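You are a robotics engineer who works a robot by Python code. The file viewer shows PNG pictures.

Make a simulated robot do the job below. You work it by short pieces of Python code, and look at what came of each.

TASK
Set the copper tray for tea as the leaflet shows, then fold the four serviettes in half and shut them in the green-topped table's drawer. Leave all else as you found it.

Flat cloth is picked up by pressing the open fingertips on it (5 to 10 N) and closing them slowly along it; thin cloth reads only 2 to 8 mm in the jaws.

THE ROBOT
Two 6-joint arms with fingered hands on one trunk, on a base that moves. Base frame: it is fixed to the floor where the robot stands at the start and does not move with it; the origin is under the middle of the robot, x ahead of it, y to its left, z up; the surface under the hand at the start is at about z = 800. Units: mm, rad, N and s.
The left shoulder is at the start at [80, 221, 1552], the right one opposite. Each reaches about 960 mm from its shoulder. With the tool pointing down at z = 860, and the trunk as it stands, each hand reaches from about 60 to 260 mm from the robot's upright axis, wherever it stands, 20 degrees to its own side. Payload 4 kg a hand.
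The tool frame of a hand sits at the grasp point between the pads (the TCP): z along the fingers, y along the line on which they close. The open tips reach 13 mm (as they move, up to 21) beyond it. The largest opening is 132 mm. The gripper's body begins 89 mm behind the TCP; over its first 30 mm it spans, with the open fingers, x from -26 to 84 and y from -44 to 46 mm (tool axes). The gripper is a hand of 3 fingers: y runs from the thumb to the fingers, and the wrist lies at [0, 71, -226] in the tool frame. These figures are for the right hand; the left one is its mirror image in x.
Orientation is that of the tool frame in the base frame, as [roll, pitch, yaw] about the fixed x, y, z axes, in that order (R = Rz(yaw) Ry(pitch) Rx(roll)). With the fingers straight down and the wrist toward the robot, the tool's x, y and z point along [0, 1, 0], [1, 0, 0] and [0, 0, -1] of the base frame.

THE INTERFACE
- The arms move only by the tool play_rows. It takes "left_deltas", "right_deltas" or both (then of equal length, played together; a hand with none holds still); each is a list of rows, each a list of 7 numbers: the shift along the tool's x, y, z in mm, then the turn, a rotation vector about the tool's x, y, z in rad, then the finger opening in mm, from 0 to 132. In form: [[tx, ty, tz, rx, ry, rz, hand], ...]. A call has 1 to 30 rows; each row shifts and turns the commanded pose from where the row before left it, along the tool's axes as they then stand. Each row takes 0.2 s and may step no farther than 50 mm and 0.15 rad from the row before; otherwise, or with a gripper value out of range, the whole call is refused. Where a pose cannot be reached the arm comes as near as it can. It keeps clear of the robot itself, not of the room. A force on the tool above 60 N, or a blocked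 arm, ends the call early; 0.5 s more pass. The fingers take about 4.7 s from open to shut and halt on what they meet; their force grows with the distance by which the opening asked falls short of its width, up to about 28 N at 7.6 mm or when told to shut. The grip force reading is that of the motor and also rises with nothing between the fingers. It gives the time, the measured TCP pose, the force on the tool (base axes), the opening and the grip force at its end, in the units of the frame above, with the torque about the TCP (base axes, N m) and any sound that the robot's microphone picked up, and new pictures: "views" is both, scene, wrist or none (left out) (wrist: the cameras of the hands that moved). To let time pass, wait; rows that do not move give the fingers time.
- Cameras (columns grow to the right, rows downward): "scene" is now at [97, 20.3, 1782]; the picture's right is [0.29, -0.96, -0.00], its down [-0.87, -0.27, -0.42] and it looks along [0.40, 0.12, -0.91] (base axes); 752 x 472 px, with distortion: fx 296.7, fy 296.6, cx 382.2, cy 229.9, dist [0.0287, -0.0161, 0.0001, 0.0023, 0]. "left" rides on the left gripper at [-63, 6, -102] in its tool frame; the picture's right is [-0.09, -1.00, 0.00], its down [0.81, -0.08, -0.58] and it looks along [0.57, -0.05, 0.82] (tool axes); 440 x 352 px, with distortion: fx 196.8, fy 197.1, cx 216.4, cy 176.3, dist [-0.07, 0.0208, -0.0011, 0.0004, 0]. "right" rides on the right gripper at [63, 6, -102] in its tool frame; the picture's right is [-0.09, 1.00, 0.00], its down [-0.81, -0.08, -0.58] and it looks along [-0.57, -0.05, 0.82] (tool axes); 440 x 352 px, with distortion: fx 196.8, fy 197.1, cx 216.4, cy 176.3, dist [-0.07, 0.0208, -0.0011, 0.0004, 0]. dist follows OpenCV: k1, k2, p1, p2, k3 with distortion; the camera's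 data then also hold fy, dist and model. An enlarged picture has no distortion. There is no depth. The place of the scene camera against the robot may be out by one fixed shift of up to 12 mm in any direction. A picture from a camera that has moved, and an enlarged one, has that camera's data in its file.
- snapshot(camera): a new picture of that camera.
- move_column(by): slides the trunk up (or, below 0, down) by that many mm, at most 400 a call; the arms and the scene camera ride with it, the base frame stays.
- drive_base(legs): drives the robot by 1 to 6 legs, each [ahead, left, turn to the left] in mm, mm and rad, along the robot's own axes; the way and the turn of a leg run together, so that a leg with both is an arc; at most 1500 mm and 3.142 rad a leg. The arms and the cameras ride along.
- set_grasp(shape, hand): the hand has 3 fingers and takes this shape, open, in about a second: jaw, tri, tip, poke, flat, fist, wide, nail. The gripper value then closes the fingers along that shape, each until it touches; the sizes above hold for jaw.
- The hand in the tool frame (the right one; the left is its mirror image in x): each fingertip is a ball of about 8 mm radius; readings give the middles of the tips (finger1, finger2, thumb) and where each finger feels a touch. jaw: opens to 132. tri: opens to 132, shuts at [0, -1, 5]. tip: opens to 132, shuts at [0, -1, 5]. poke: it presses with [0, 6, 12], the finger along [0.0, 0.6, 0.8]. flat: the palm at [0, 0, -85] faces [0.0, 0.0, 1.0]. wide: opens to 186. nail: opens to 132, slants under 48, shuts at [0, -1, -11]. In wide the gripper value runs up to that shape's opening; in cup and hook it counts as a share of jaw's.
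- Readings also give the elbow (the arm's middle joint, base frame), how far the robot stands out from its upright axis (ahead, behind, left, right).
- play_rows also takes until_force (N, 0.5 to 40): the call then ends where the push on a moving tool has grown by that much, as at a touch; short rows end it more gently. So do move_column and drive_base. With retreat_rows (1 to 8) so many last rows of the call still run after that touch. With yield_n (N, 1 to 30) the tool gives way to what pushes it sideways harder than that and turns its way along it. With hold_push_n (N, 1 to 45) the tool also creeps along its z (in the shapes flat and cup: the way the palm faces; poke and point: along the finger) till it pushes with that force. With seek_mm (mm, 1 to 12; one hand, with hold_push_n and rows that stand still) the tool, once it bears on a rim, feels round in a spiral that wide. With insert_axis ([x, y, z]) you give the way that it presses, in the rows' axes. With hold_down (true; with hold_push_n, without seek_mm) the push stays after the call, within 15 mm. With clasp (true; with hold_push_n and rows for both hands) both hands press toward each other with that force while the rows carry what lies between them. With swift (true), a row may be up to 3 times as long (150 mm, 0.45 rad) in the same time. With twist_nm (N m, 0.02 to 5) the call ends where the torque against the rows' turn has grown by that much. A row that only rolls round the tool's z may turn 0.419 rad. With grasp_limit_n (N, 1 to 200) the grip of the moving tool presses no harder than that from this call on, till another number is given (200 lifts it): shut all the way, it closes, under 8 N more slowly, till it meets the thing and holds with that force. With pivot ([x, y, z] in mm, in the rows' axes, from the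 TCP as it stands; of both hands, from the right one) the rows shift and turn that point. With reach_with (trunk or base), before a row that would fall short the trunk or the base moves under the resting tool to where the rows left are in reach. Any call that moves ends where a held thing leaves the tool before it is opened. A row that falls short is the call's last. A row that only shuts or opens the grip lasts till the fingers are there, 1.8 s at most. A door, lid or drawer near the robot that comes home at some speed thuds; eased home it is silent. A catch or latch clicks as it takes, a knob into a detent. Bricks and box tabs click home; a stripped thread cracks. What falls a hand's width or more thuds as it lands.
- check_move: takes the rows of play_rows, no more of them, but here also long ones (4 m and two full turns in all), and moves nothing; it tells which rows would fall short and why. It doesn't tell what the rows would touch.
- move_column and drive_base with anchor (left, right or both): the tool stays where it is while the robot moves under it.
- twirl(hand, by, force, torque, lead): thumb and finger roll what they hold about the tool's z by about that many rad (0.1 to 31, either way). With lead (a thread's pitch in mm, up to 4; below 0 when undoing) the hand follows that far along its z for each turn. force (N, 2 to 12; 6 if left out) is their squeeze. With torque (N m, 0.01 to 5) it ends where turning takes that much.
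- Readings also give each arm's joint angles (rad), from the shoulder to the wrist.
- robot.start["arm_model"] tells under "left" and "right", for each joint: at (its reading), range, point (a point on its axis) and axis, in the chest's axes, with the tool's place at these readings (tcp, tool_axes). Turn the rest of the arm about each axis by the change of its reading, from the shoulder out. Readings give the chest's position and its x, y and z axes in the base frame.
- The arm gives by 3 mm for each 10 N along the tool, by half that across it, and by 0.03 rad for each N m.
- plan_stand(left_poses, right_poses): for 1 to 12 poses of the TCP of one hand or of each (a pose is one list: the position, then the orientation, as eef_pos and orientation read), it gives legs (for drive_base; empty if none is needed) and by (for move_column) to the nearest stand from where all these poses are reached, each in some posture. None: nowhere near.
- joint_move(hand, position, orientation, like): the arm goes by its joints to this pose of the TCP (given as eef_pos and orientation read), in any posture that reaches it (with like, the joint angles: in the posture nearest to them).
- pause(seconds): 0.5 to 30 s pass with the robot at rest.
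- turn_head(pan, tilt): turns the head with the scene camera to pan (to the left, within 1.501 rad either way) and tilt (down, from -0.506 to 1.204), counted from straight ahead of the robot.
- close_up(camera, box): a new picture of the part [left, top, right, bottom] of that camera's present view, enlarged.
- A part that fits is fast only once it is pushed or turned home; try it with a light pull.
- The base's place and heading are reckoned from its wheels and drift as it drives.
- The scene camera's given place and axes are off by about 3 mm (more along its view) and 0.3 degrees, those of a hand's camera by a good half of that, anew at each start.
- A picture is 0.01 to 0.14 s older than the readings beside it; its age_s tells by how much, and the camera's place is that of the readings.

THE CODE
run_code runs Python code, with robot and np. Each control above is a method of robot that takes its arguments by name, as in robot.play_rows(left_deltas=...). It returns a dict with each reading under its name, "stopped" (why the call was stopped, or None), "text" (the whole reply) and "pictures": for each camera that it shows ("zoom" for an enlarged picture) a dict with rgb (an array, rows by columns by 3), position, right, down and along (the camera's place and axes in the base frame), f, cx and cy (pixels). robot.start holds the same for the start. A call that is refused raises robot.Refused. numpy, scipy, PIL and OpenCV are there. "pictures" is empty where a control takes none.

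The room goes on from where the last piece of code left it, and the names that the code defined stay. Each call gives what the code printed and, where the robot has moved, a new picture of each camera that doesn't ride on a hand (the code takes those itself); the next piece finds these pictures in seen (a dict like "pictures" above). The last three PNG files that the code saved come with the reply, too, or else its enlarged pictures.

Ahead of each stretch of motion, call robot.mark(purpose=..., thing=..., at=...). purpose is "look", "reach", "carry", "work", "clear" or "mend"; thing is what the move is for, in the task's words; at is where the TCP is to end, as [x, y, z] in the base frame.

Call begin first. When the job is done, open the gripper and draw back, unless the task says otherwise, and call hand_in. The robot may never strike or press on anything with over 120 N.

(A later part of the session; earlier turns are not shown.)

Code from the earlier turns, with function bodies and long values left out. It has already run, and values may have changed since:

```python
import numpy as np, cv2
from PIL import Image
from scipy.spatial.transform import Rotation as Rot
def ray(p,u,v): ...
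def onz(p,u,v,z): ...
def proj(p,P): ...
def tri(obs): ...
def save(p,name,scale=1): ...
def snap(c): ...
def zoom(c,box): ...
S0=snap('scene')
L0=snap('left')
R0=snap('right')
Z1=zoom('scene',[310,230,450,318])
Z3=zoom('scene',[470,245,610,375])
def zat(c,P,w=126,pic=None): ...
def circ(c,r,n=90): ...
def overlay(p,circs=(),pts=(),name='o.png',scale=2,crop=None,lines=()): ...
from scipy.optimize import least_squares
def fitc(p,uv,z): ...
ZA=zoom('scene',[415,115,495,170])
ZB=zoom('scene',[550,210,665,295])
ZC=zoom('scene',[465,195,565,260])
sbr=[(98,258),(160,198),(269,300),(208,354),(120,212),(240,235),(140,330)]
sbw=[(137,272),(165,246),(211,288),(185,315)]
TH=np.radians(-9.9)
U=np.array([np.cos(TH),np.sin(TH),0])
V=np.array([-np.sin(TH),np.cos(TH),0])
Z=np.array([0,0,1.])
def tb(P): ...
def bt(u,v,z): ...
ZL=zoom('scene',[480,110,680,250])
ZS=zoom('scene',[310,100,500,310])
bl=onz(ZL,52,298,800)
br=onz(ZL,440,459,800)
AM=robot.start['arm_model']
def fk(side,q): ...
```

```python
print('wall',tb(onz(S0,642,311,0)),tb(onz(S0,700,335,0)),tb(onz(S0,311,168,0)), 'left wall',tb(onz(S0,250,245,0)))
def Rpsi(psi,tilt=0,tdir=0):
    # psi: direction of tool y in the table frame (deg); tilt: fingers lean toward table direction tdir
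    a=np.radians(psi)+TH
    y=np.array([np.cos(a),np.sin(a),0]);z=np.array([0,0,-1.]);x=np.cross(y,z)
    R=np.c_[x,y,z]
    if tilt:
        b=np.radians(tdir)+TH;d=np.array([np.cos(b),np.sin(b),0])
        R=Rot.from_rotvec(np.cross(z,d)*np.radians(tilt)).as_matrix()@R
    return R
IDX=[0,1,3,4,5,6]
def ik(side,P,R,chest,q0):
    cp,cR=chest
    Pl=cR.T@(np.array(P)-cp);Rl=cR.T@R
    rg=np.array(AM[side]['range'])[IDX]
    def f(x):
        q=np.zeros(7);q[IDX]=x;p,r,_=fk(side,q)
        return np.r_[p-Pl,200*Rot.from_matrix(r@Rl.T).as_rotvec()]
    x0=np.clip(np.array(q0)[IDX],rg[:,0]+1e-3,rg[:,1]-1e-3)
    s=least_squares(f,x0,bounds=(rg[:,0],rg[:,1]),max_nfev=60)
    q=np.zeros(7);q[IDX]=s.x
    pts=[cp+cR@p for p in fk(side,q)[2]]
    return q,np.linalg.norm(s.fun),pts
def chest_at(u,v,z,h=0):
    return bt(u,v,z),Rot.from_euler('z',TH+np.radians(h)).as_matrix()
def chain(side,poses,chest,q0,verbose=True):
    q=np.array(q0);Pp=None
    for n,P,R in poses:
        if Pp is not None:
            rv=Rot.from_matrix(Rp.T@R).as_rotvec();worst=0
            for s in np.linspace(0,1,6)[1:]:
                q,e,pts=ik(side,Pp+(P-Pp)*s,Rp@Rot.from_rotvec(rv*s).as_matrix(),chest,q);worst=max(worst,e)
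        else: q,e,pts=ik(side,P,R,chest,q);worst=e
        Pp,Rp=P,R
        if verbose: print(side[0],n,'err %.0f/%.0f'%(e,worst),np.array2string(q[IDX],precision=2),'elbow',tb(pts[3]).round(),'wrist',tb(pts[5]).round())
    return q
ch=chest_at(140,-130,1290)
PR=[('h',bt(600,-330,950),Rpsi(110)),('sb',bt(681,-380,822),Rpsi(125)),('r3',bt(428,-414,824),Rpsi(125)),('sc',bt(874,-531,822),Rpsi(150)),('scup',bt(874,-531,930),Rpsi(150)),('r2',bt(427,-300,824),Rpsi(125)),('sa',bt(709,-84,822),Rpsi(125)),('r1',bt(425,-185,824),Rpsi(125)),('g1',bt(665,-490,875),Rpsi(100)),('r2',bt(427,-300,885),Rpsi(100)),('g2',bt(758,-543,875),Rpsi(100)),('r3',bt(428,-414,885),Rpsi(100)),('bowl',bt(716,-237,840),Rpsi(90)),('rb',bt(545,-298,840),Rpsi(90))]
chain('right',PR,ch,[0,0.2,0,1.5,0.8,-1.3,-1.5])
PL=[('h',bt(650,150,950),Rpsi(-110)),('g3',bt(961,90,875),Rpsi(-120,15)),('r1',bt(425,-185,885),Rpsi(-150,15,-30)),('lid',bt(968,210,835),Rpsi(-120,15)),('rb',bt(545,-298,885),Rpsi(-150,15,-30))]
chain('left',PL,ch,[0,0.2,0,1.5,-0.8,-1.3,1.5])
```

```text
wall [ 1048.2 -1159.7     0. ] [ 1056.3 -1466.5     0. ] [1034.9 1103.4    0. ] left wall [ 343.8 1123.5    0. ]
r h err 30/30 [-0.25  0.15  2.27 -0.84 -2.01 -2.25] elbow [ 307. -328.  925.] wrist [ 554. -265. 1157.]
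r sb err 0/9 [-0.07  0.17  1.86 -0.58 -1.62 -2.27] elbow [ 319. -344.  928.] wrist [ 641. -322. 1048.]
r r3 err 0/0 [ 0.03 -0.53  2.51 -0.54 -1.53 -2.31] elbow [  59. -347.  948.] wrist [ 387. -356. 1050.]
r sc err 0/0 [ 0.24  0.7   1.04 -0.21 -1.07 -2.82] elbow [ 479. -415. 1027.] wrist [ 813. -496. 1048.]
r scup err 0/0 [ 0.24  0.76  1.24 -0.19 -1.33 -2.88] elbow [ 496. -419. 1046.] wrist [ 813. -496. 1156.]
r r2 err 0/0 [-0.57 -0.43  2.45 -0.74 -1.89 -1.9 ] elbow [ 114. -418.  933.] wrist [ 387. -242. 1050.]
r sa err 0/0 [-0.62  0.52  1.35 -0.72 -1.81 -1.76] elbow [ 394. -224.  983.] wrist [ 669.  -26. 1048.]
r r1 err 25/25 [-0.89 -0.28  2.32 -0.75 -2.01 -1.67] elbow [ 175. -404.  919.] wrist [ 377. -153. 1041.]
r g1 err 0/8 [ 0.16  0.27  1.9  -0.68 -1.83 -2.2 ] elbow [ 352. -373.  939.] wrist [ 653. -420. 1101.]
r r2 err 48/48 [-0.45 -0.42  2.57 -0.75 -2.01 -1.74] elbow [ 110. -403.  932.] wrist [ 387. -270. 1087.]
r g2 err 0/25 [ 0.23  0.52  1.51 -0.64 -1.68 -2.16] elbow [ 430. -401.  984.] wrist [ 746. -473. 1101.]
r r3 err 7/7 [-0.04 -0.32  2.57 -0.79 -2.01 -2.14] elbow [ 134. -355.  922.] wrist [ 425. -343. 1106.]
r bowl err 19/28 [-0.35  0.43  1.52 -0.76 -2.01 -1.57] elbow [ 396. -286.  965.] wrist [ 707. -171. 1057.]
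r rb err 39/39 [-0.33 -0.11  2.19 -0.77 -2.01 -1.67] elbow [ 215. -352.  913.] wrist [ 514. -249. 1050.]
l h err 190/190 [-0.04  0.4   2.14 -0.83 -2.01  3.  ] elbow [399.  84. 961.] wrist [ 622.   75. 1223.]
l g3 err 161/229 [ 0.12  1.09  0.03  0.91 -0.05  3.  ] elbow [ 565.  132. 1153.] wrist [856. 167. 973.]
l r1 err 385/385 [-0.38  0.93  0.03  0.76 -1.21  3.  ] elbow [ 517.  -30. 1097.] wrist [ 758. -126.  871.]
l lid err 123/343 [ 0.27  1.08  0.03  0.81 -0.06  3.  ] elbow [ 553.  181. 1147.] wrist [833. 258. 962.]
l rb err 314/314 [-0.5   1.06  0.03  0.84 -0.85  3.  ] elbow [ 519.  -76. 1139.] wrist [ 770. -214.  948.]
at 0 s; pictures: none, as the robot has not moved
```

```python
def margin(side,q):
    rg=np.array(AM[side]['range'])[IDX];x=q[IDX]
    m=np.minimum(x-rg[:,0],rg[:,1]-x);m[2]=min(m[2],(x[2]-0.25)*0.5)
    return m.min()
seed=[0,0.2,0,1.5,-0.6,-1.5,-2.0]
def best(side,u,v,z,ch,psis,tilt=0,tdir=0):
    out=[]
    for ps in psis:
        q,e,_=ik(side,bt(u,v,z),Rpsi(ps,tilt,tdir),ch,seed)
        out.append('%d:%s'%(ps,('%.2f'%margin(side,q)) if e<1 else 'x%d'%e))
    return ' '.join(out)
for st in [(150,-130,1370),(150,-130,1320),(170,-110,1350)]:
    ch=chest_at(*st);print(st)
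    for n,u,v,z in [('sa',709,-84,822),('sb',681,-380,822),('sc',874,-531,822),('scup',874,-531,900),('r1',425,-185,824),('r2',427,-300,824),('r3',428,-414,824),('r2g',427,-300,930),('r3g',428,-414,930),('g2',758,-543,875),('bowl',716,-237,840),('rb',545,-298,900)]:
        print('  R',n,best('right',u,v,z,ch,[90,110,125,140,155,170]))
    for n,u,v,z,t,td in [('sa',709,-84,822,0,0),('r1',425,-185,824,0,0),('g3',961,90,875,20,0),('lid',968,210,835,20,0),('r1g',425,-185,900,20,-40),('rb',545,-298,900,20,-40)]:
        print('  L',n,best('left',u,v,z,ch,[-90,-110,-125,-140,-155,-170],t,td))
```

```text
(150, -130, 1370)
  R sa 90:0.06 110:0.21 125:0.35 140:0.49 155:0.55 170:0.58
  R sb 90:0.21 110:0.42 125:0.57 140:0.60 155:0.32 170:0.00
  R sc 90:x7 110:0.15 125:0.23 140:0.28 155:0.11 170:x33
  R scup 90:0.22 110:0.32 125:0.38 140:0.38 155:0.07 170:x39
  R r1 90:x52 110:x22 125:0.02 140:0.18 155:0.36 170:0.35
  R r2 90:x13 110:0.12 125:0.30 140:0.27 155:0.25 170:0.23
  R r3 90:0.26 110:0.28 125:0.25 140:0.23 155:0.10 170:x23
  R r2g 90:x50 110:x19 125:0.03 140:0.00 155:x9 170:x16
  R r3g 90:0.00 110:0.00 125:x8 140:x15 155:x19 170:x35
  R g2 90:0.39 110:0.57 125:0.54 140:0.26 155:x5 170:x54
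  R bowl 90:0.06 110:0.25 125:0.40 140:0.55 155:0.62 170:0.34
  R rb 90:x32 110:0.03 125:0.19 140:0.30 155:0.26 170:0.24
  L sa -90:0.06 -110:0.24 -125:0.39 -140:0.54 -155:0.65 -170:0.49
  L r1 -90:x73 -110:x45 -125:x19 -140:0.05 -155:0.21 -170:0.38
  L g3 -90:0.05 -110:0.21 -125:0.28 -140:0.32 -155:0.35 -170:0.20
  L lid -90:x15 -110:x2 -125:0.12 -140:0.18 -155:0.21 -170:x10
  L r1g -90:x52 -110:x30 -125:x7 -140:0.11 -155:0.28 -170:0.29
  L rb -90:x38 -110:x7 -125:0.11 -140:0.26 -155:0.43 -170:0.61
(150, -130, 1320)
  R sa 90:x15 110:0.10 125:0.24 140:0.38 155:0.52 170:0.61
  R sb 90:0.11 110:0.31 125:0.45 140:0.54 155:0.27 170:x2
  R sc 90:0.15 110:0.28 125:0.33 140:0.37 155:0.08 170:x37
  R scup 90:0.30 110:0.39 125:0.43 140:0.34 155:0.05 170:x41
  R r1 90:x71 110:x41 125:x16 140:0.07 155:0.24 170:0.22
  R r2 90:x30 110:0.01 125:0.17 140:0.14 155:0.11 170:0.09
  R r3 90:0.14 110:0.14 125:0.11 140:0.09 155:0.08 170:x25
  R r2g 90:x74 110:x45 125:x28 140:x27 155:x38 170:x47
  R r3g 90:x29 110:x27 125:x37 140:x46 155:x51 170:x64
  R g2 90:0.29 110:0.46 125:0.48 140:0.23 155:x7 170:x57
  R bowl 90:x9 110:0.15 125:0.30 140:0.43 155:0.55 170:0.29
  R rb 90:x52 110:x14 125:0.07 140:0.20 155:0.16 170:0.14
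  L sa -90:x12 -110:0.13 -125:0.28 -140:0.42 -155:0.56 -170:0.43
  L r1 -90:x95 -110:x66 -125:x39 -140:x10 -155:0.10 -170:0.26
  L g3 -90:0.22 -110:0.31 -125:0.36 -140:0.40 -155:0.43 -170:0.15
  L lid -90:0.03 -110:0.21 -125:0.27 -140:0.30 -155:0.33 -170:x13
  L r1g -90:x72 -110:x48 -125:x25 -140:0.01 -155:0.18 -170:0.18
  L rb -90:x59 -110:x26 -125:0.01 -140:0.17 -155:0.34 -170:0.50
(170, -110, 1350)
  R sa 90:x9 110:0.13 125:0.28 140:0.42 155:0.57 170:0.62
  R sb 90:0.18 110:0.39 125:0.54 140:0.53 155:0.25 170:x9
  R sc 90:0.17 110:0.28 125:0.34 140:0.37 155:0.04 170:x43
  R scup 90:0.32 110:0.40 125:0.45 140:0.31 155:0.01 170:x47
  R r1 90:x56 110:x28 125:x4 140:0.14 155:0.28 170:0.25
  R r2 90:x13 110:0.12 125:0.20 140:0.18 155:0.15 170:0.14
  R r3 90:0.23 110:0.19 125:0.17 140:0.16 155:x7 170:x36
  R r2g 90:x51 110:x24 125:x17 140:x26 155:x36 170:x44
  R r3g 90:x8 110:x22 125:x31 140:x38 155:x42 170:x61
  R g2 90:0.35 110:0.53 125:0.47 140:0.20 155:x15 170:x64
  R bowl 90:0.01 110:0.20 125:0.35 140:0.50 155:0.56 170:0.28
  R rb 90:x35 110:0.01 125:0.17 140:0.20 155:0.16 170:0.14
  L sa -90:x6 -110:0.15 -125:0.30 -140:0.45 -155:0.59 -170:0.52
  L r1 -90:x87 -110:x61 -125:x35 -140:x7 -155:0.12 -170:0.28
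  L g3 -90:0.25 -110:0.33 -125:0.38 -140:0.42 -155:0.44 -170:0.22
  L lid -90:0.13 -110:0.24 -125:0.30 -140:0.33 -155:0.35 -170:x8
  L r1g -90:x67 -110:x45 -125:x23 -140:0.01 -155:0.18 -170:0.28
  L rb -90:x51 -110:x21 -125:0.03 -140:0.19 -155:0.36 -170:0.53
at 0 s; pictures: none, as the robot has not moved
```

```python
ZR=zoom('right',[145,215,305,343]);ZR2=zoom('right',[150,220,240,292]);ZT=zoom('scene',[530,300,610,375])
print(ZR['rgb'].shape,ZR2['rgb'].shape,ZT['rgb'].shape)
save(ZR,'a.png',2);save(ZR2,'b.png',2);save(ZT,'c.png',1.5)
```

```text
(351, 440, 3) (351, 440, 3) (472, 752, 3)
at 0 s; pictures: a.png, b.png, c.png
```

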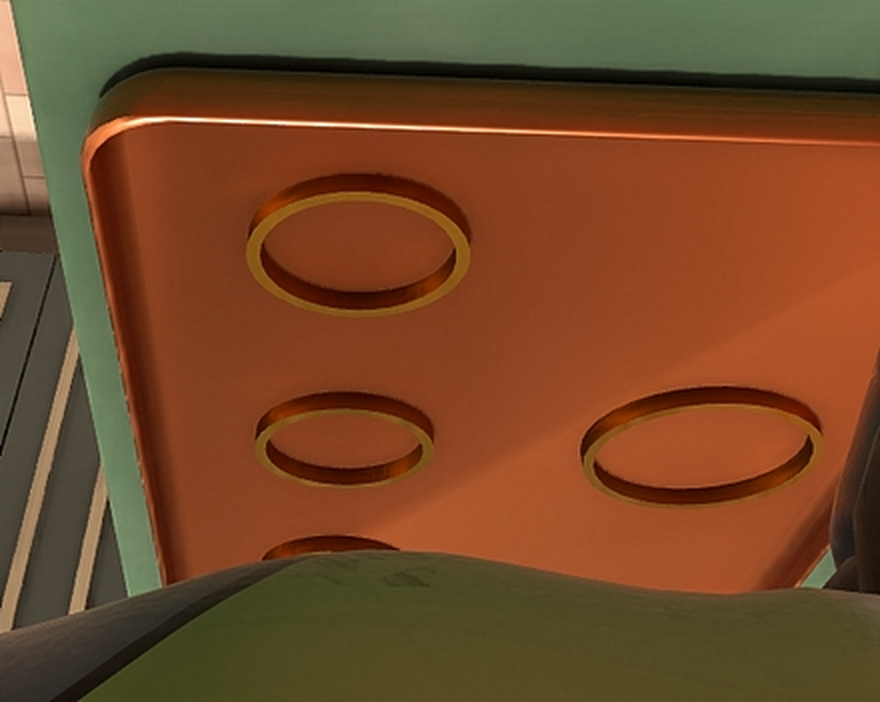

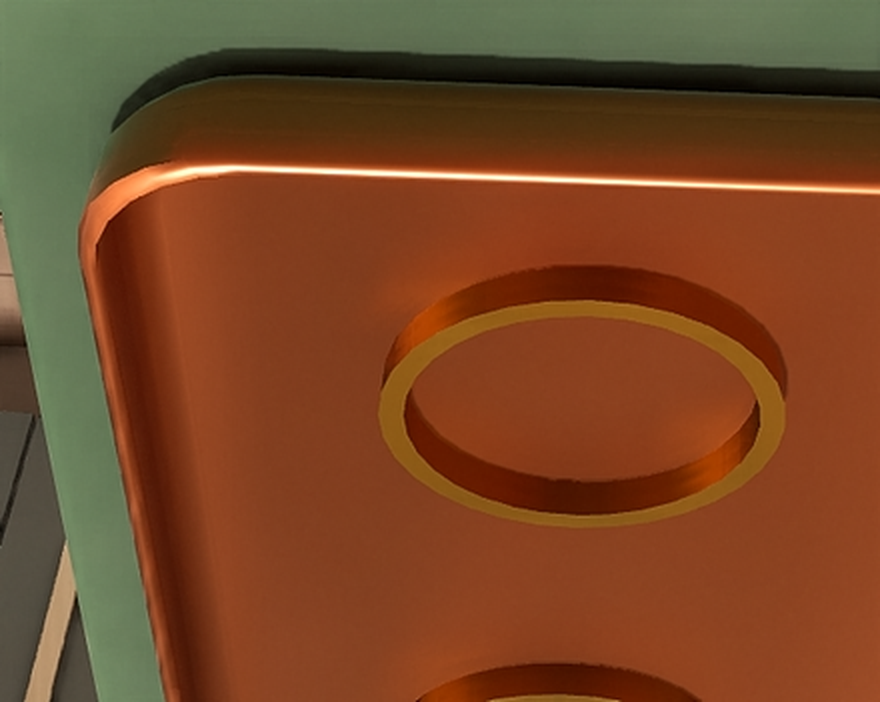

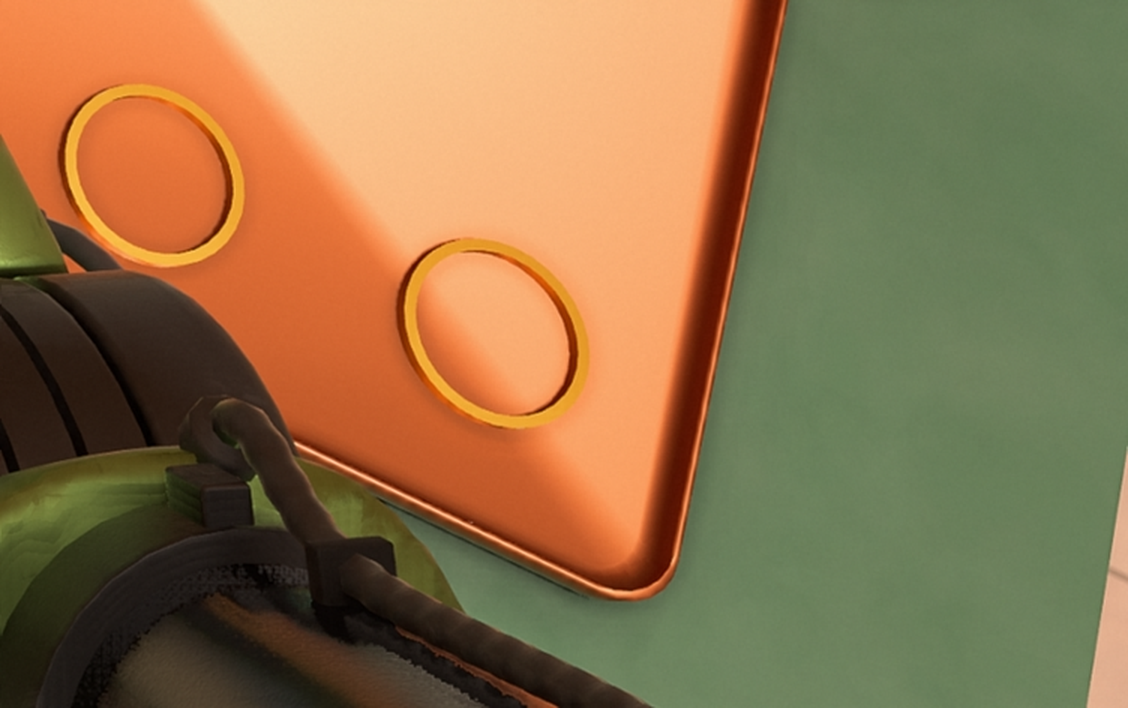

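```python
h=lambda L,s=2:[((u+.5)/s-.5,(v+.5)/s-.5) for u,v in L]
for z in (803,806,808,810):
    a=fitc(ZR2,h([(378,412),(582,300),(787,413),(582,527)]),z);b=fitc(ZR2,h([(404,412),(582,317),(760,413),(582,515)]),z)
    c=fitc(ZR,h([(254,447),(343,408),(435,447),(345,488)]),z);d=fitc(ZT,h([(64,165),(135,85),(245,190),(170,267)],1.5),z);e=fitc(ZR,h([(581,466),(715,404),(824,443),(685,506)]),z)
    print(z,'r1',tb(a[0]),a[1],b[1],'r2',tb(c[0]),c[1],'r2 scene',tb(d[0]),d[1],'rb',tb(e[0]),e[1])
print('ring foot',[tb(onz(ZR2,*h([(582,265)])[0],z)) for z in (800,802,804)],'ring top',[tb(onz(ZR2,*h([(582,300)])[0],z)) for z in (806,808,810)])
print('rim top left',[tb(onz(ZR2,*h([(582,183)])[0],z)) for z in (812,815,818)],'foot',tb(onz(ZR2,*h([(582,88)])[0],801)))
print('rim near',[tb(onz(ZR2,*h([(125,500)])[0],z)) for z in (812,815,818)],[tb(onz(ZT,*h([(480,540)],1.5)[0],z)) for z in (812,815)],'right rim',tb(onz(ZT,*h([(730,300)],1.5)[0],815)))
for st in [(150,-90,1350),(150,-90,1390),(150,-90,1430)]:
    ch=chest_at(*st);print(st)
    for n,u,v,z in [('sa',709,-84,822),('sc',874,-531,822),('r1',425,-185,824),('r1up',425,-185,860),('r2',427,-300,824),('r3',428,-414,824),('r2g',427,-300,915),('r3g',428,-414,915),('g2',758,-543,875),('bowl',716,-237,840),('rb',545,-298,880)]:
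        print('  R',n,best('right',u,v,z,ch,[90,105,120,135,150]))
    for n,u,v,z,t,td in [('g3',961,90,875,25,0),('lid',968,210,835,25,0),('r1g',425,-185,915,25,-50),('rb',545,-298,900,25,-50)]:
        print('  L',n,best('left',u,v,z,ch,[-110,-125,-140,-155,-170,-185],t,td))
```

```text
803 r1 [ 421.2 -190.3  803. ] 30.5 26.6 r2 [ 423.4 -306.8  803. ] 30.3 r2 scene [ 427.6 -301.1  803. ] 29.8 rb [ 545.1 -303.4  803. ] 40.0
806 r1 [ 421.  -185.3  806. ] 29.9 26.1 r2 [ 423.1 -299.4  806. ] 29.7 r2 scene [ 426.5 -300.1  806. ] 29.7 rb [ 542.5 -296.1  806. ] 39.2
808 r1 [ 420.9 -181.9  808. ] 29.5 25.7 r2 [ 422.9 -294.5  808. ] 29.3 r2 scene [ 425.8 -299.4  808. ] 29.6 rb [ 540.7 -291.2  808. ] 38.7
810 r1 [ 420.7 -178.5  810. ] 29.1 25.4 r2 [ 422.8 -289.6  810. ] 28.9 r2 scene [ 425.2 -298.7  810. ] 29.6 rb [ 539.  -286.3  810. ] 38.2
ring foot [array([ 419. , -156.3,  800. ]), array([ 418.9, -153.4,  802. ]), array([ 418.8, -150.5,  804. ])] ring top [array([ 419.1, -155.6,  806. ]), array([ 419. , -152.6,  808. ]), array([ 418.9, -149.6,  810. ])]
rim top left [array([ 417.3, -122.2,  812. ]), array([ 417.2, -118.2,  815. ]), array([ 417. , -114.3,  818. ])] foot [ 416.7 -117.6  801. ]
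rim near [array([ 354.4, -201.4,  812. ]), array([ 355.6, -195.8,  815. ]), array([ 356.8, -190.2,  818. ])] [array([ 361.3, -420.7,  812. ]), array([ 360.5, -419.3,  815. ])] right rim [ 469.9 -475.2  815. ]
(150, -90, 1350)
  R sa 90:0.00 105:0.13 120:0.27 135:0.41 150:0.56
  R sc 90:x6 105:0.12 120:0.22 135:0.27 150:0.15
  R r1 90:x48 105:x25 120:x1 135:0.16 150:0.28
  R r1up 90:x61 105:x39 120:x14 135:0.08 150:0.19
  R r2 90:x3 105:0.15 120:0.23 135:0.20 150:0.17
  R r3 90:0.27 105:0.23 120:0.21 135:0.19 150:x4
  R r2g 90:x34 105:x11 120:x1 135:x10 150:x19
  R r3g 90:0.04 105:0.01 120:x6 135:x12 150:x17
  R g2 90:0.40 105:0.53 120:0.55 135:0.28 150:x2
  R bowl 90:0.05 105:0.20 120:0.35 135:0.49 150:0.60
  R rb 90:x19 105:0.05 120:0.21 135:0.28 150:0.25
  L g3 -110:0.29 -125:0.34 -140:0.38 -155:0.41 -170:0.34 -185:x14
  L lid -110:0.21 -125:0.26 -140:0.30 -155:0.32 -170:x2 -185:x39
  L r1g -110:x32 -125:x10 -140:0.10 -155:0.27 -170:0.26 -185:0.24
  L rb -110:0.00 -125:0.14 -140:0.29 -155:0.46 -170:0.64 -185:0.67
(150, -90, 1390)
  R sa 90:0.10 105:0.22 120:0.36 135:0.50 150:0.56
  R sc 90:x18 105:x8 120:0.05 135:0.16 150:0.19
  R r1 90:x33 105:x11 120:0.08 135:0.25 150:0.39
  R r1up 90:x46 105:x24 120:0.00 135:0.17 150:0.29
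  R r2 90:0.07 105:0.24 120:0.34 135:0.31 150:0.29
  R r3 90:0.38 105:0.35 120:0.32 135:0.31 150:x3
  R r2g 90:x20 105:0.02 120:0.09 135:0.06 150:0.04
  R r3g 90:0.14 105:0.10 120:0.07 135:0.06 150:x5
  R g2 90:0.49 105:0.54 120:0.57 135:0.31 150:0.00
  R bowl 90:0.14 105:0.28 120:0.43 135:0.58 150:0.65
  R rb 90:x3 105:0.15 120:0.31 135:0.37 150:0.34
  L g3 -110:0.20 -125:0.26 -140:0.31 -155:0.34 -170:0.35 -185:x10
  L lid -110:-0.02 -125:0.14 -140:0.19 -155:0.22 -170:0.00 -185:x34
  L r1g -110:x17 -125:0.03 -140:0.18 -155:0.35 -170:0.35 -185:0.33
  L rb -110:0.08 -125:0.22 -140:0.37 -155:0.54 -170:0.72 -185:0.76
(150, -90, 1430)
  R sa 90:0.21 105:0.32 120:0.41 135:0.46 150:0.50
  R sc 90:x33 105:x22 120:x13 135:x6 150:x2
  R r1 90:x17 105:0.02 120:0.17 135:0.34 150:0.51
  R r1up 90:x31 105:x9 120:0.09 135:0.26 150:0.40
  R r2 90:0.16 105:0.33 120:0.46 135:0.43 150:0.41
  R r3 90:0.49 105:0.47 120:0.44 135:0.43 150:x2
  R r2g 90:x6 105:0.12 120:0.20 135:0.17 150:0.14
  R r3g 90:0.24 105:0.21 120:0.18 135:0.16 150:x4
  R g2 90:0.44 105:0.48 120:0.52 135:0.34 150:0.01
  R bowl 90:0.23 105:0.37 120:0.52 135:0.61 150:0.63
  R rb 90:0.07 105:0.24 120:0.41 135:0.47 150:0.44
  L g3 -110:x1 -125:0.13 -140:0.20 -155:0.24 -170:0.26 -185:x7
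  L lid -110:x18 -125:x11 -140:x5 -155:x2 -170:x1 -185:x2
  L r1g -110:x2 -125:0.11 -140:0.26 -155:0.43 -170:0.46 -185:0.44
  L rb -110:0.17 -125:0.30 -140:0.45 -155:0.62 -170:0.71 -185:0.73
at 0 s; pictures: none, as the robot has not moved
```

```python
ST=dict(robot.start)
def upd(r,show=True):
    ST.update({k:v for k,v in r.items() if k not in('pictures',)})
    if show:
        print('t %.1f stopped:'%r.get('t',0),r.get('stopped'))
        for s in ('left','right'):
            if s+'_eef_pos' in r:
                P,R=pose(s);y=R[:,1];psi=np.degrees(np.arctan2(y@V,y@U));tl=np.degrees(np.arccos(np.clip(-R[2,2],-1,1)))
                print(' ',s,tb(P),'psi %.1f tilt %.1f'%(psi,tl),'w',r[s+'_width'],'gf',r[s+'_grip_force'],'F',r[s+'_force'])
        for l in r['text'].split('\n'):
            if any(w in l.lower() for w in ('sound','touch','short','thud','click','heard','felt','note','bump')): print('  |',l)
    return r
def pose(s): return np.array(ST[s+'_eef_pos'],float),Rot.from_euler('xyz',ST[s+'_orientation']).as_matrix()
GR={'left':132.,'right':132.}
def sample(side,wps,step=42,rstep=0.135,rnd=40,n=None,ease=True):
    P0,R0_=pose(side);W=[(P0,R0_,GR[side])]
    for w in wps:
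        P,R,g=(list(w)+[None,None])[:3]
        W.append((np.array(P,float) if P is not None else W[-1][0],R if R is not None else W[-1][1],g if g is not None else W[-1][2]))
    # dense polyline
    D=[];cost=[]
    for a,b in zip(W[:-1],W[1:]):
        rv=Rot.from_matrix(a[1].T@b[1]).as_rotvec()
        cost.append(max(np.linalg.norm(b[0]-a[0])/step,np.linalg.norm(rv)/rstep,1e-3))
    T=np.r_[0,np.cumsum(cost)]
    def lin(t):
        i=min(max(np.searchsorted(T,t,side='right')-1,0),len(cost)-1);s=(t-T[i])/cost[i];a,b=W[i],W[i+1]
        rv=Rot.from_matrix(a[1].T@b[1]).as_rotvec()
        return a[0]+(b[0]-a[0])*s,a[1]@Rot.from_rotvec(rv*s).as_matrix(),a[2]+(b[2]-a[2])*s
    def at(t):
        P,R,g=lin(t)
        for i in range(1,len(W)-1):
            d=min(rnd/step,cost[i-1]*.45,cost[i]*.45)
            if d>0 and abs(t-T[i])<d:
                s=(t-T[i]+d)/(2*d);A=lin(T[i]-d)[0];B=lin(T[i]+d)[0]
                P=(1-s)**2*A+2*s*(1-s)*W[i][0]+s*s*B
        return P,R,g
    need=int(np.ceil(T[-1]))+(1 if ease and T[-1]>2 else 0)
    n=max(n or 0,need)
    w=np.ones(n)
    if ease and T[-1]>2: w[0]=w[-1]=0.5
    ts=np.cumsum(w)/w.sum()*T[-1]
    return [W[0]]+[at(t) for t in ts]
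def torows(S):
    return [list(map(float,np.r_[a[1].T@(b[0]-a[0]),Rot.from_matrix(a[1].T@b[1]).as_rotvec(),b[2]])) for a,b in zip(S[:-1],S[1:])]
def plan(left=None,right=None,hold=0,n=None,**k):
    w={s:x for s,x in (('left',left),('right',right)) if x is not None}
    n=max([n or 0]+[len(sample(s,x,**k))-1 for s,x in w.items()])
    out={}
    for s,x in w.items():
        r=torows(sample(s,x,n=n,**k));r+= [[0,0,0,0,0,0,r[-1][6]]]*hold;out[s+'_deltas']=r
    return out
def check(left=None,right=None,**k):
    p=plan(left,right,**k);N=len(list(p.values())[0])
    r=robot.check_move(**{a:b[:30] for a,b in p.items()});print(N,'rows:',r['text']);return r
def go(left=None,right=None,opts={},show=True,**k):
    p=plan(left,right,**k);N=len(list(p.values())[0])
    for i in range(0,N,30):
        q={a:b[i:i+30] for a,b in p.items()}
        r=robot.play_rows(**q,**opts)
        for a,b in q.items(): GR[a.split('_')[0]]=b[-1][6]
        upd(r,show and (i+30>=N or bool(r['stopped'])))
        if r['stopped']: break
    return r
def mark(p,t,at): robot.mark(purpose=p,thing=t,at=[float(x) for x in at])
# poses before the drive (robot heading will be that of the table)
Rw=lambda psi,t=0,td=0: Rot.from_euler('z',-TH).as_matrix()@Rpsi(psi,t,td)
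Lw=[([490,285,900],Rw(-30)),([500,260,960],Rw(-135,10,0))]
Rw_=[([420,-90,900],Rw(30)),([480,-270,950],Rw(125),122)]
check(Lw,Rw_)
```

```text
19 rows: left hand would fall short: row 2, 3, 4 (row 2: joint 5 at its end (1 is at the shoulder); short by 6.0 mm and 0.052 rad; another posture of the arm reaches the last pose; with reach_with the robot looks for a place from which the rows are in reach)
right hand would fall short: row 1, 2, 3, 4, 5, 6, 7, 8, 9, 10, 11, 12, 13, 14, 15, 16, 17, 18, 19 (row 1: joint 5 at its end (1 is at the shoulder); short by 5.0 mm and 0.035 rad; another posture of the arm reaches the last pose; with reach_with the robot looks for a place from which the rows are in reach)
left fingertips at the last pose, as now bent (base frame): [[440.0, 216.0, 945.0], [457.0, 199.0, 948.0], [552.0, 313.0, 966.0]]
right fingertips at the last pose, as now bent (base frame): [[426.0, -217.0, 946.0], [446.0, -203.0, 946.0], [522.0, -332.0, 947.0]]
at 0 s; pictures: scene
```

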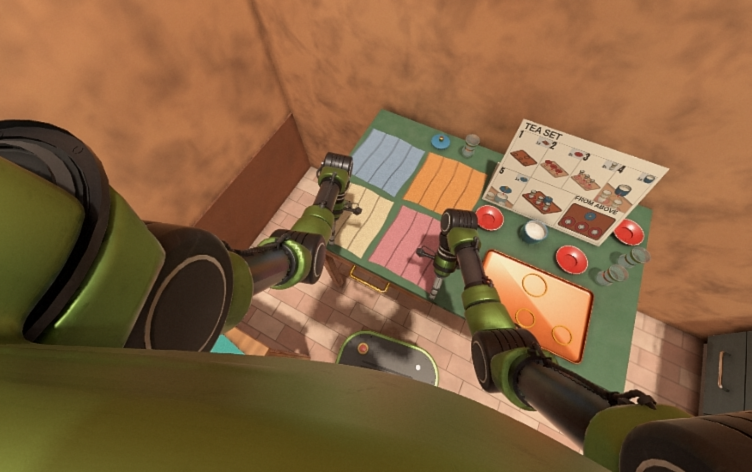

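```python
def chest(): return np.array(ST['chest position'],float),np.array(ST['chest axes'],float).T
def sim(side,wps,ch=None,q=None,**k):
    ch=ch or chest();q=np.array(q if q is not None else ST[side+'_joint angles']);worst=0;mm=9
    for P,R,g in sample(side,wps,**k)[1:]:
        q,e,pts=ik(side,P,R,ch,q);worst=max(worst,e);mm=min(mm,margin(side,q))
    print(side,'worst err %.1f min margin %.2f'%(worst,mm),np.array2string(q[IDX],precision=2),'elbow',tb(pts[3]).round(),'wrist',tb(pts[5]).round());return q
def jwps(side,P,R,g=None,seed_=None,n=6,lift=0):
    ch=chest();q0=np.array(ST[side+'_joint angles']);q1,e,_=ik(side,P,R,ch,seed_ if seed_ is not None else q0);assert e<1,e
    out=[]
    for s in np.linspace(0,1,n+1)[1:-1]:
        p,r,_=fk(side,q0+(q1-q0)*s);r=Rot.from_matrix(ch[1]@r).as_matrix()
        out.append((ch[0]+ch[1]@p+Z*lift*np.sin(np.pi*s),r,GR[side]+((g or GR[side])-GR[side])*s))
    return out+[(np.array(P,float),R,g)]
Lw=jwps('left',[500,260,960],Rw(-135,10,0),seed_=seed);Rw_=jwps('right',[480,-280,950],Rw(125),122,seed_=seed)
for w in Lw+Rw_: print(w[0],w[1][:,2].round(2))
check(Lw,Rw_)
```

```text
[506.  273.7 856.5] [ 0.2 -0.1 -1. ]
[518.5 254.9 866.4] [ 0.2 -0.2 -0.9]
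[519.7 241.5 882. ] [ 0.2 -0.3 -0.9]
[513.5 237.3 901.5] [ 0.2 -0.3 -0.9]
[505.4 244.  926.2] [ 0.2 -0.2 -1. ]
[500. 260. 960.] [ 0.2  0.  -1. ]
[452.2 -70.9 859.5] [ 0.2  0.2 -1. ]
[481.9 -84.7 874.8] [ 0.3  0.3 -0.9]
[ 495.8 -110.2  892. ] [ 0.2  0.4 -0.9]
[ 497.1 -150.6  907.8] [ 0.2  0.4 -0.9]
[ 490.6 -207.7  924.6] [ 0.1  0.2 -1. ]
[ 480. -280.  950.] [ 0.  0. -1.]
20 rows: every row is in reach
left fingertips at the last pose, as now bent (base frame): [[440.0, 216.0, 945.0], [457.0, 199.0, 948.0], [552.0, 313.0, 966.0]]
right fingertips at the last pose, as now bent (base frame): [[427.0, -227.0, 946.0], [446.0, -213.0, 946.0], [522.0, -342.0, 947.0]]
at 0 s; pictures: scene
```

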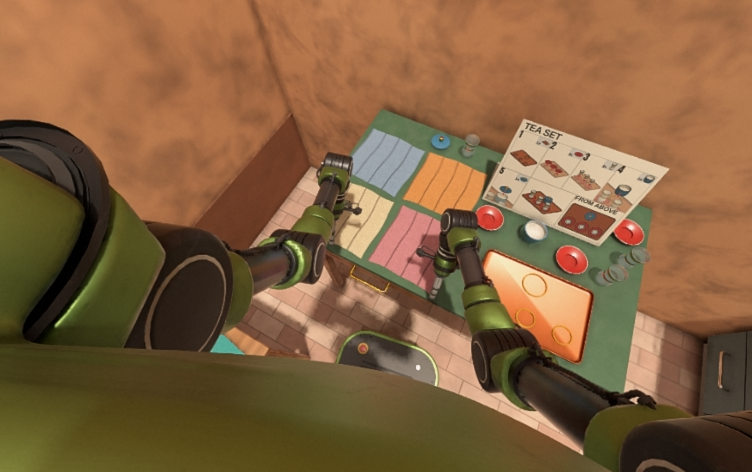

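```python
Lw=jwps('left',[500,260,960],Rw(-135,10,0),seed_=seed,lift=12);Rw_=jwps('right',[480,-280,950],Rw(125),122,seed_=seed,lift=10)
print(check(Lw,Rw_)['stopped'])
mark('reach','saucer',bt(635,-370,950))
go(Lw,Rw_)
def leg_to(u,v,hdeg=0):
    x,y,h0=ST['robot x, y, heading'];T=bt(u,v,0);d=Rot.from_euler('z',-h0).apply([T[0]-x,T[1]-y,0])[:2];th=TH+np.radians(hdeg)-h0
    M=np.eye(2) if abs(th)<1e-4 else np.array([[np.sin(th),-(1-np.cos(th))],[1-np.cos(th),np.sin(th)]])/th
    return [float(a) for a in np.r_[np.linalg.solve(M,d),th]]
print(leg_to(155,-90))
r=upd(robot.drive_base(legs=[leg_to(155,-90)]));print(r['robot x, y, heading'])
S1=r['pictures']['scene']
r=upd(robot.move_column(by=float(1390-ST['chest position'][2]),anchor='both'));print(r['chest position'])
r=upd(robot.turn_head(pan=-0.2,tilt=1.0));print(r['text'])
```

```text
20 rows: every row is in reach
left fingertips at the last pose, as now bent (base frame): [[440.0, 216.0, 946.0], [457.0, 199.0, 949.0], [552.0, 313.0, 966.0]]
right fingertips at the last pose, as now bent (base frame): [[426.0, -227.0, 946.0], [446.0, -213.0, 946.0], [522.0, -342.0, 947.0]]
None
t 5.2 stopped: None
  left [446.8 341.1 961. ] psi -124.7 tilt 9.7 w 131.9 gf 0.1 F [-0.2, -0.2, -0.3]
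  right [ 519.7 -193.8  950.3] psi 134.9 tilt 0.2 w 122.7 gf 0.1 F [0.3, -0.3, -0.1]
[147.146624546144, -103.24084347800066, -0.17278759594743864]
t 7.7 stopped: None
  left [653.9 170.7 961.2] psi -134.5 tilt 10.0 w 131.9 gf 0.1 F [0.0, 0.3, 0.0]
  right [ 634.1 -369.7  950.9] psi 125.0 tilt 0.1 w 122.7 gf 0.1 F [0.4, -0.8, -0.1]
[144.1, -115.5, -0.169]
t 10.5 stopped: None
  left [654.8 170.  961.6] psi -134.6 tilt 10.0 w 131.9 gf 0.0 F [-0.4, 0.9, -0.2]
  right [ 634.7 -370.5  951.2] psi 125.0 tilt 0.1 w 122.7 gf 0.1 F [0.1, -0.3, -0.1]
[141.4, -116.0, 1391.2]
t 11.8 stopped: None
  left [654.8 170.  961.2] psi -134.6 tilt 10.0 w 131.9 gf 0.2 F [-0.2, 0.8, -0.1]
  right [ 634.6 -370.4  950.7] psi 125.0 tilt 0.2 w 122.7 gf 0.0 F [0.2, -0.5, 0.1]
t: 11.8
left_eef_pos: [674.3, 54.9, 961.2]
left_orientation: [-3.019, -0.125, -0.967]
left_force: [-0.2, 0.8, -0.1]
left_wrist_torque: [-0.13, -0.03, -0.03]
left_width: 131.9
left_grip_force: 0.2
left_shape: jaw
left_fingertips: [[-11.1, 73.8, 4.8], [11.9, 73.8, 5.3], [0.1, -75.5, 3.6]]
left_joint angles: [-0.033, -0.038, 0.0, 2.204, -0.492, -1.48, -2.412]
left_elbow: [279.0, 84.0, 1015.0]
right_eef_pos: [561.5, -474.0, 950.7]
right_orientation: [3.14, -0.003, -2.704]
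right_force: [0.2, -0.5, 0.1]
right_wrist_torque: [0.09, 0.01, 0.0]
right_width: 122.7
right_grip_force: 0.0
right_shape: jaw
right_fingertips: [[12.1, 68.5, 5.1], [-12.8, 69.4, 6.4], [-0.3, -70.4, 4.4]]
right_joint angles: [0.005, 0.035, 0.0, 2.128, -0.557, -1.691, -2.391]
right_elbow: [230.0, -356.0, 1018.0]
trunk travel left (down, up): [-643.0, 197.0]
robot x, y, heading: [144.1, -115.5, -0.169]
stands out: [570.0, 290.0, 330.0, 350.0]
chest position: [141.3, -115.9, 1391.3]
chest axes: [[0.9852, -0.1712, -0.0018], [0.1712, 0.9852, 0.0], [0.0018, -0.0003, 1.0]]
head pan, tilt: [-0.199, 1.002]
at 12 s; pictures: scene
```

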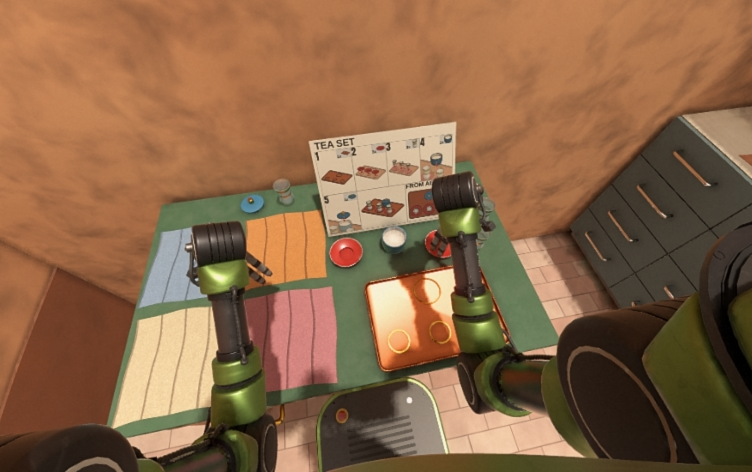

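```python
OB=dict(sa=(bt(709,-84,820),50),sb=(bt(681.2,-380.3,820),50),sc=(bt(874.4,-531.4,820),50),bowl=(bt(716.5,-237.4,850),37.8),g1=(bt(665,-490,882),27.7),g2=(bt(757.6,-542.8,882),27.7),g3=(bt(961,89.5,882),27.7),lid=(bt(968.4,209.6,808),38.5),r1=(bt(423,-185,806),29.7),r2=(bt(425,-300,806),29.7),r3=(bt(427,-414,806),29.7),rb=(bt(544,-297,806),39.5))
S2=snap('scene');L2=snap('left');R2=snap('right')
overlay(R2,OB.values(),name='r.png',scale=3);overlay(L2,OB.values(),name='l.png',scale=2)
ZS2=zoom('scene',[300,190,540,380]);overlay(ZS2,OB.values(),name='s.png',scale=2)
```

```text
at 12 s; pictures: r.png, l.png, s.png
```

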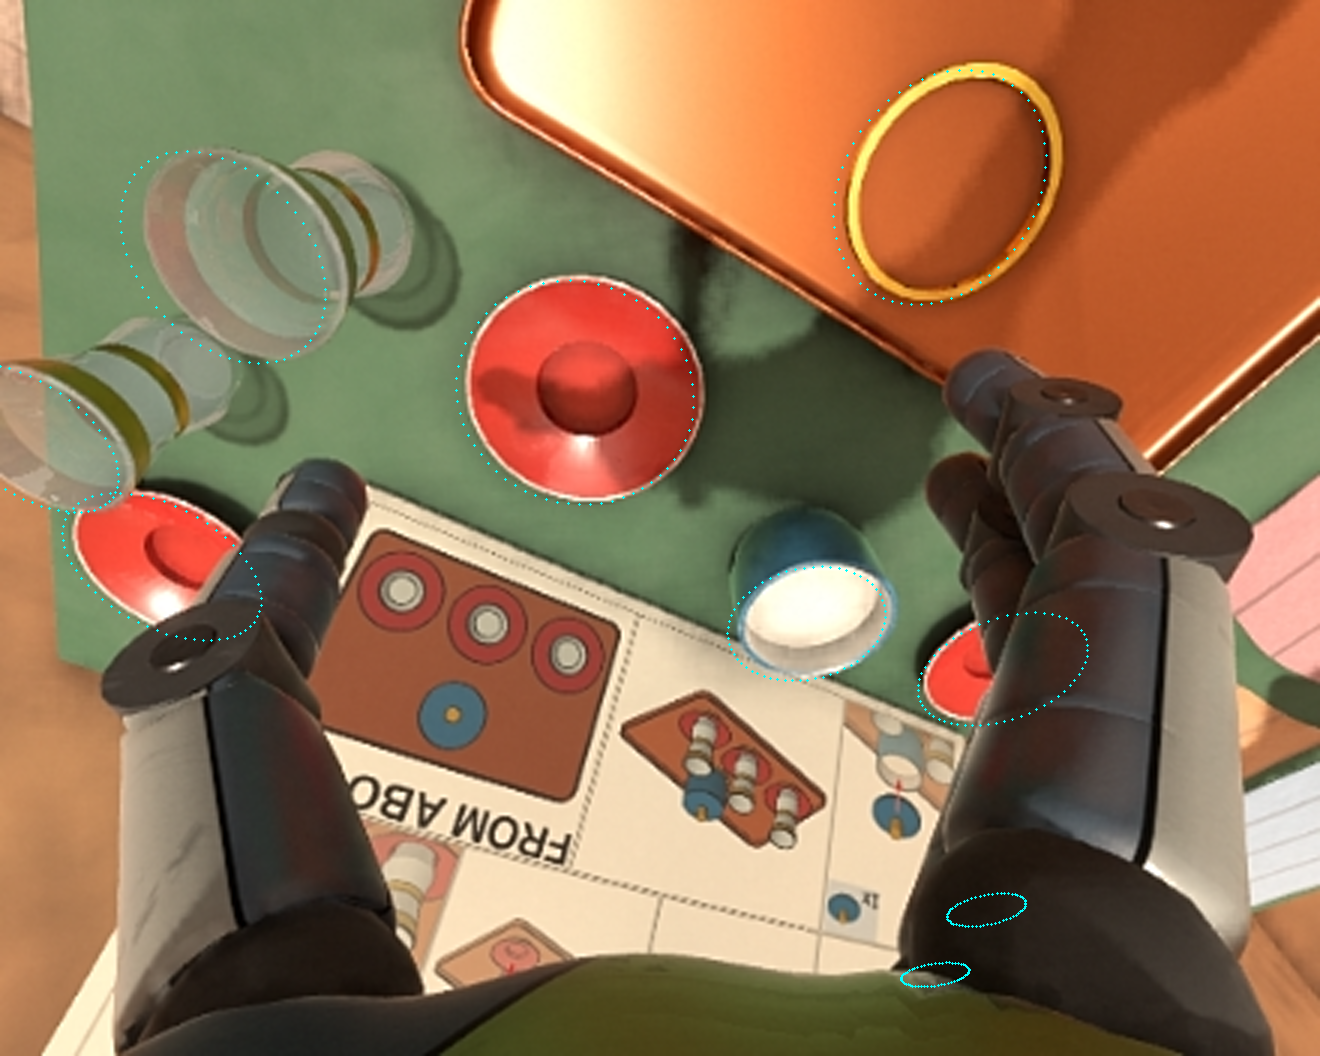

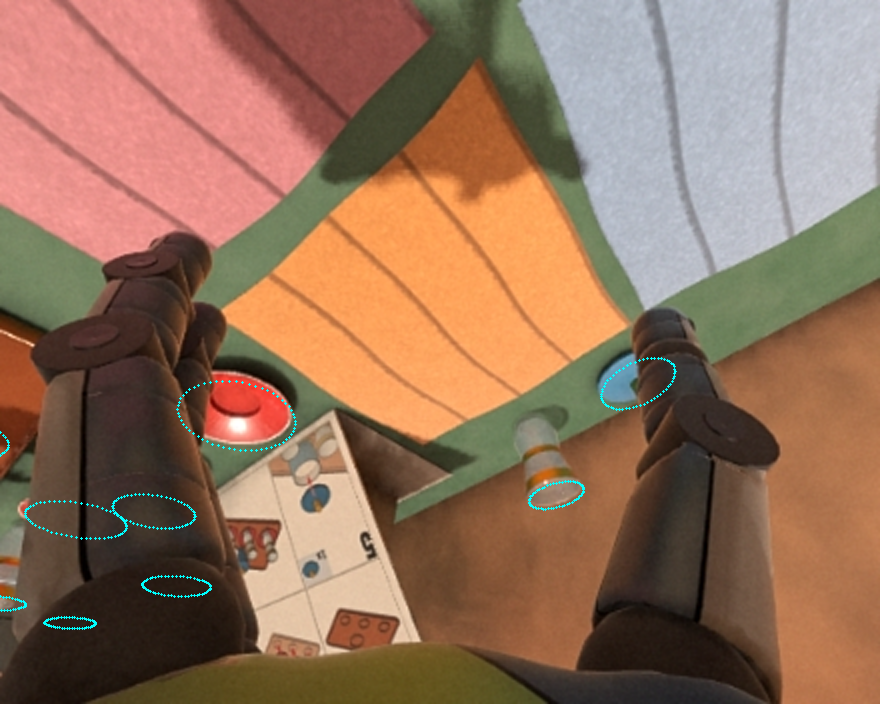

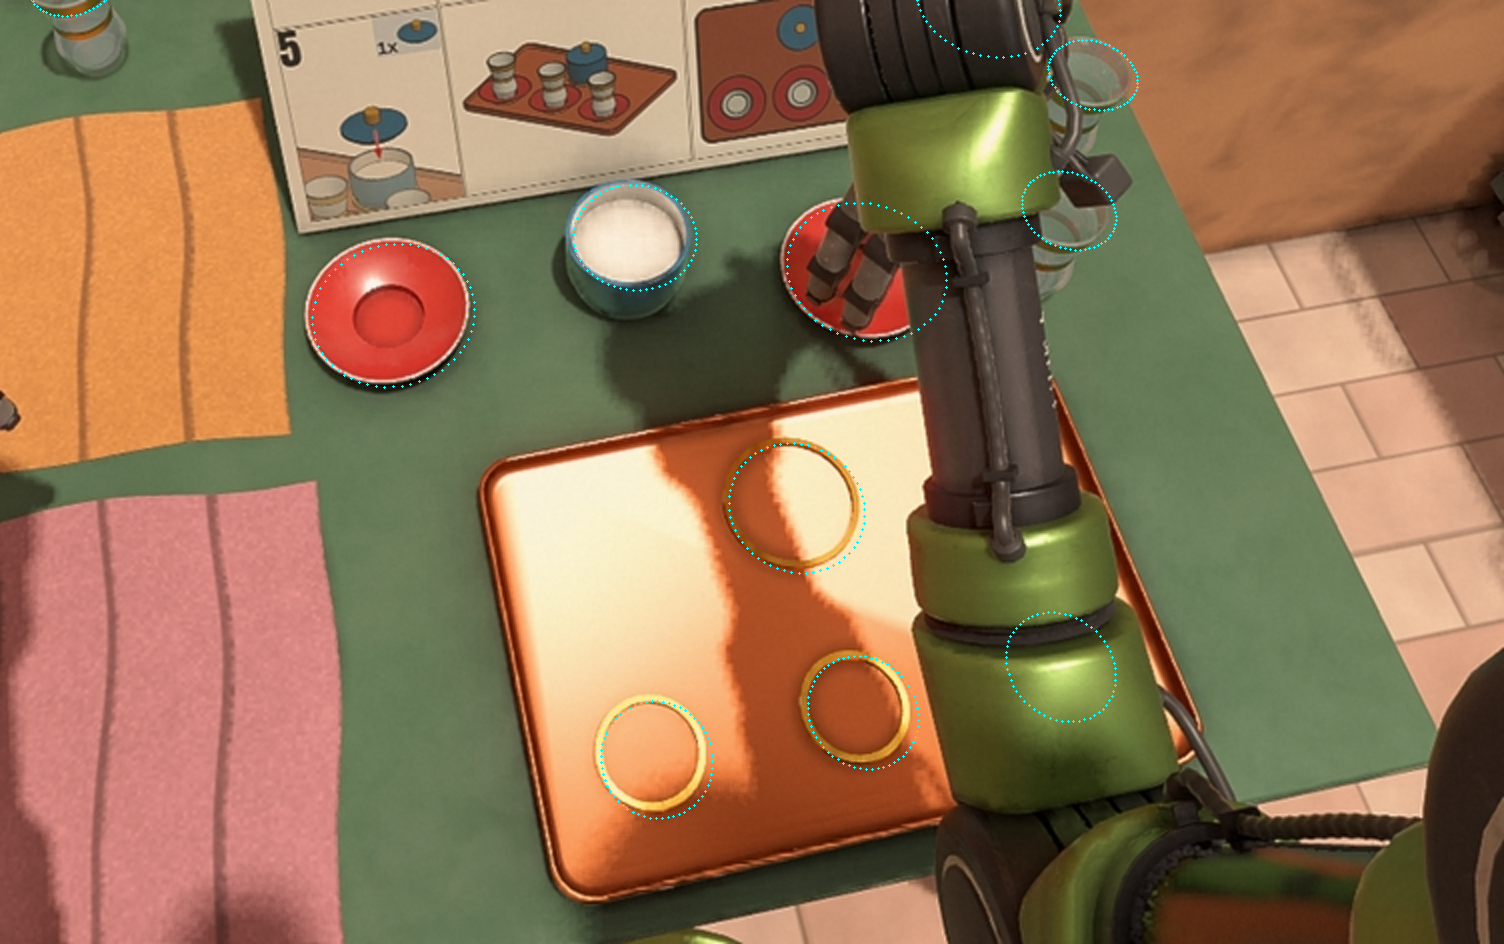

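```python
from scipy.ndimage import map_coordinates, gaussian_filter
CH=dict(white=lambda im:im.min(2), gold=lambda im:im[...,1]-im[...,2]*.8, red=lambda im:im[...,0]-im[...,1], blue=lambda im:im[...,2]-im[...,0], lum=lambda im:im.mean(2), g=lambda im:im[...,1])
def edgepts(p,c,r,ch='white',mode='ridge',w=6,n=72,hw=1.5,arc=None):
    im=gaussian_filter(CH[ch](p['rgb'].astype(float)),0.7);H,W=im.shape
    rs=np.arange(-w-hw,w+hw+.01,0.125);k=int(hw/0.125);out=[];sc=[]
    for a in np.linspace(0,2*np.pi,n,endpoint=False):
        if arc is not None and not any((np.degrees(a-TH)-lo)%360<=(hi-lo) for lo,hi in arc): continue
        d=np.array([np.cos(a),np.sin(a),0]);uv=proj(p,c+np.outer(r+rs,d))
        if (uv<1).any() or (uv[:,0]>W-2).any() or (uv[:,1]>H-2).any(): continue
        s=map_coordinates(im,[uv[:,1],uv[:,0]],order=1)
        if mode=='ridge': f=s[k:-k]-np.maximum(s[:-2*k],s[2*k:])
        elif mode=='fall': f=s[:-2*k]-s[2*k:]
        elif mode=='rise': f=s[2*k:]-s[:-2*k]
        else: f=abs(s[2*k:]-s[:-2*k])
        i=np.argmax(f);m=f>f[i]*.8
        lo=i;hi=i
        while lo>0 and m[lo-1]: lo-=1
        while hi<len(f)-1 and m[hi+1]: hi+=1
        j=(lo+hi)//2
        out.append(uv[j+k]);sc.append(f[i])
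    sc=np.array(sc);return np.array(out)[sc>max(4,0.25*np.percentile(sc,70))]
def rfit(obs,c,r,fixz=True,fixr=False):
    rays=[ray(p,u,v) for p,uv in obs for u,v in uv];O=np.array([a for a,b in rays]);D=np.array([b for a,b in rays])
    def f(x):
        z=c[2] if fixz else x[2];P=O+D*((z-O[:,2])/D[:,2])[:,None]
        return np.linalg.norm(P[:,:2]-x[:2],axis=1)-(r if fixr else x[3])
    s=least_squares(f,np.r_[c,r],loss='soft_l1',f_scale=1.0);s=least_squares(f,s.x,loss='cauchy',f_scale=.3)
    x=s.x.copy()
    if fixz:x[2]=c[2]
    if fixr:x[3]=r
    return x[:3],x[3],int((abs(s.fun)<.5).sum()),len(s.fun)
def auto(p,c,r,label='',fixz=True,fixr=False,**k):
    c=np.array(c,float);r0=r
    for w in (k.pop('w',7),2.5):
        uv=edgepts(p,c,r,w=w,**k);c,r,ni,n=rfit([(p,uv)],c,r0 if fixr else r,fixz,fixr)
    print(label,tb(c),'r %.2f inl %d/%d'%(r,ni,n));return c,r,(p,uv)
def zobj(cam,c,r,pic=None,m=1.5):
    pic=pic or snap(cam);uv=proj(pic,circ(c,r*m,24));H,W=pic['rgb'].shape[:2]
    lo=uv.min(0);hi=uv.max(0);w=min(max(hi[0]-lo[0],(hi[1]-lo[1])*W/H,W/6),W-2);hh=w*H/W;cu,cv_=(lo+hi)/2
    l=min(max(cu-w/2,0),W-w);t=min(max(cv_-hh/2,0),H-hh)
    return zoom(cam,[int(l),int(t),int(l+w),int(t+hh)])
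o1=auto(zobj('right',*OB['sb']),*OB['sb'],label='sb R',hw=1.2)
o2=auto(zobj('scene',*OB['sb']),*OB['sb'],label='sb S',hw=1.2,arc=[(40,190)],fixr=False)
o3=auto(zobj('scene',*OB['sa']),*OB['sa'],label='sa S',hw=1.2)
o4=auto(zobj('left',*OB['sa']),*OB['sa'],label='sa L',hw=1.5,w=12)
o5=auto(zobj('right',*OB['sa']),*OB['sa'],label='sa R',hw=1.5,w=8)
o6=auto(zobj('right',*OB['sc']),*OB['sc'],label='sc R',hw=1.5,w=8)
c,r,_,_=rfit([o3[2],o4[2]],o3[0],o3[1],False);print('sa S+L',tb(c),r)
c,r,_,_=rfit([o3[2],o5[2]],o3[0],o3[1],False);print('sa S+R',tb(c),r)
c,r,_,_=rfit([o4[2],o5[2]],o3[0],o3[1],False);print('sa L+R',tb(c),r)
o7=auto(zobj('right',*OB['rb']),OB['rb'][0],37.7,label='rb R',ch='g',hw=3)
o8=auto(zobj('scene',*OB['rb']),OB['rb'][0],37.7,label='rb S',ch='gold',hw=3)
o9=auto(zobj('scene',*OB['r1']),OB['r1'][0],27.8,label='r1 S',ch='g',hw=3)
o10=auto(zobj('scene',*OB['r2']),OB['r2'][0],27.8,label='r2 S',ch='g',hw=3)
ims=[overlay(o[2][0],[o[:2]],name=None,scale=1)[:351,:440] if o[2][0]['rgb'].shape[1]==440 else cv2.resize(overlay(o[2][0],[o[:2]],name=None,scale=1)[:,80:672],(440,351)) for o in (o1,o4,o5,o6,o7,o8)]
save(np.vstack([np.hstack([cv2.resize(i,(440,351)) for i in ims[:3]]),np.hstack([cv2.resize(i,(440,351)) for i in ims[3:]])]),'m.png')
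```

```text
sb R [ 677.7 -377.1  820. ] r 49.19 inl 72/72
sb S [ 684.9 -378.1  820. ] r 49.84 inl 30/30
sa S [712.9 -80.7 820. ] r 49.86 inl 72/72
sa L [700.4 -78.1 820. ] r 49.27 inl 46/47
sa R [703.6 -84.1 820. ] r 48.90 inl 27/27
sc R [ 870.5 -525.9  820. ] r 49.47 inl 34/34
sa S+L [714.8 -80.6 816.7] 50.056394762494136
sa S+R [713.  -80.7 819.9] 49.86219245388011
sa L+R [701.6 -81.  817.7] 49.74032493684758
rb R [ 539.8 -292.9  806. ] r 37.78 inl 69/72
rb S [ 548.1 -295.4  806. ] r 37.84 inl 61/69
r1 S [ 427.7 -183.1  806. ] r 27.70 inl 72/72
r2 S [ 429.1 -297.   806. ] r 27.69 inl 70/71
at 12 s; pictures: m.png
```

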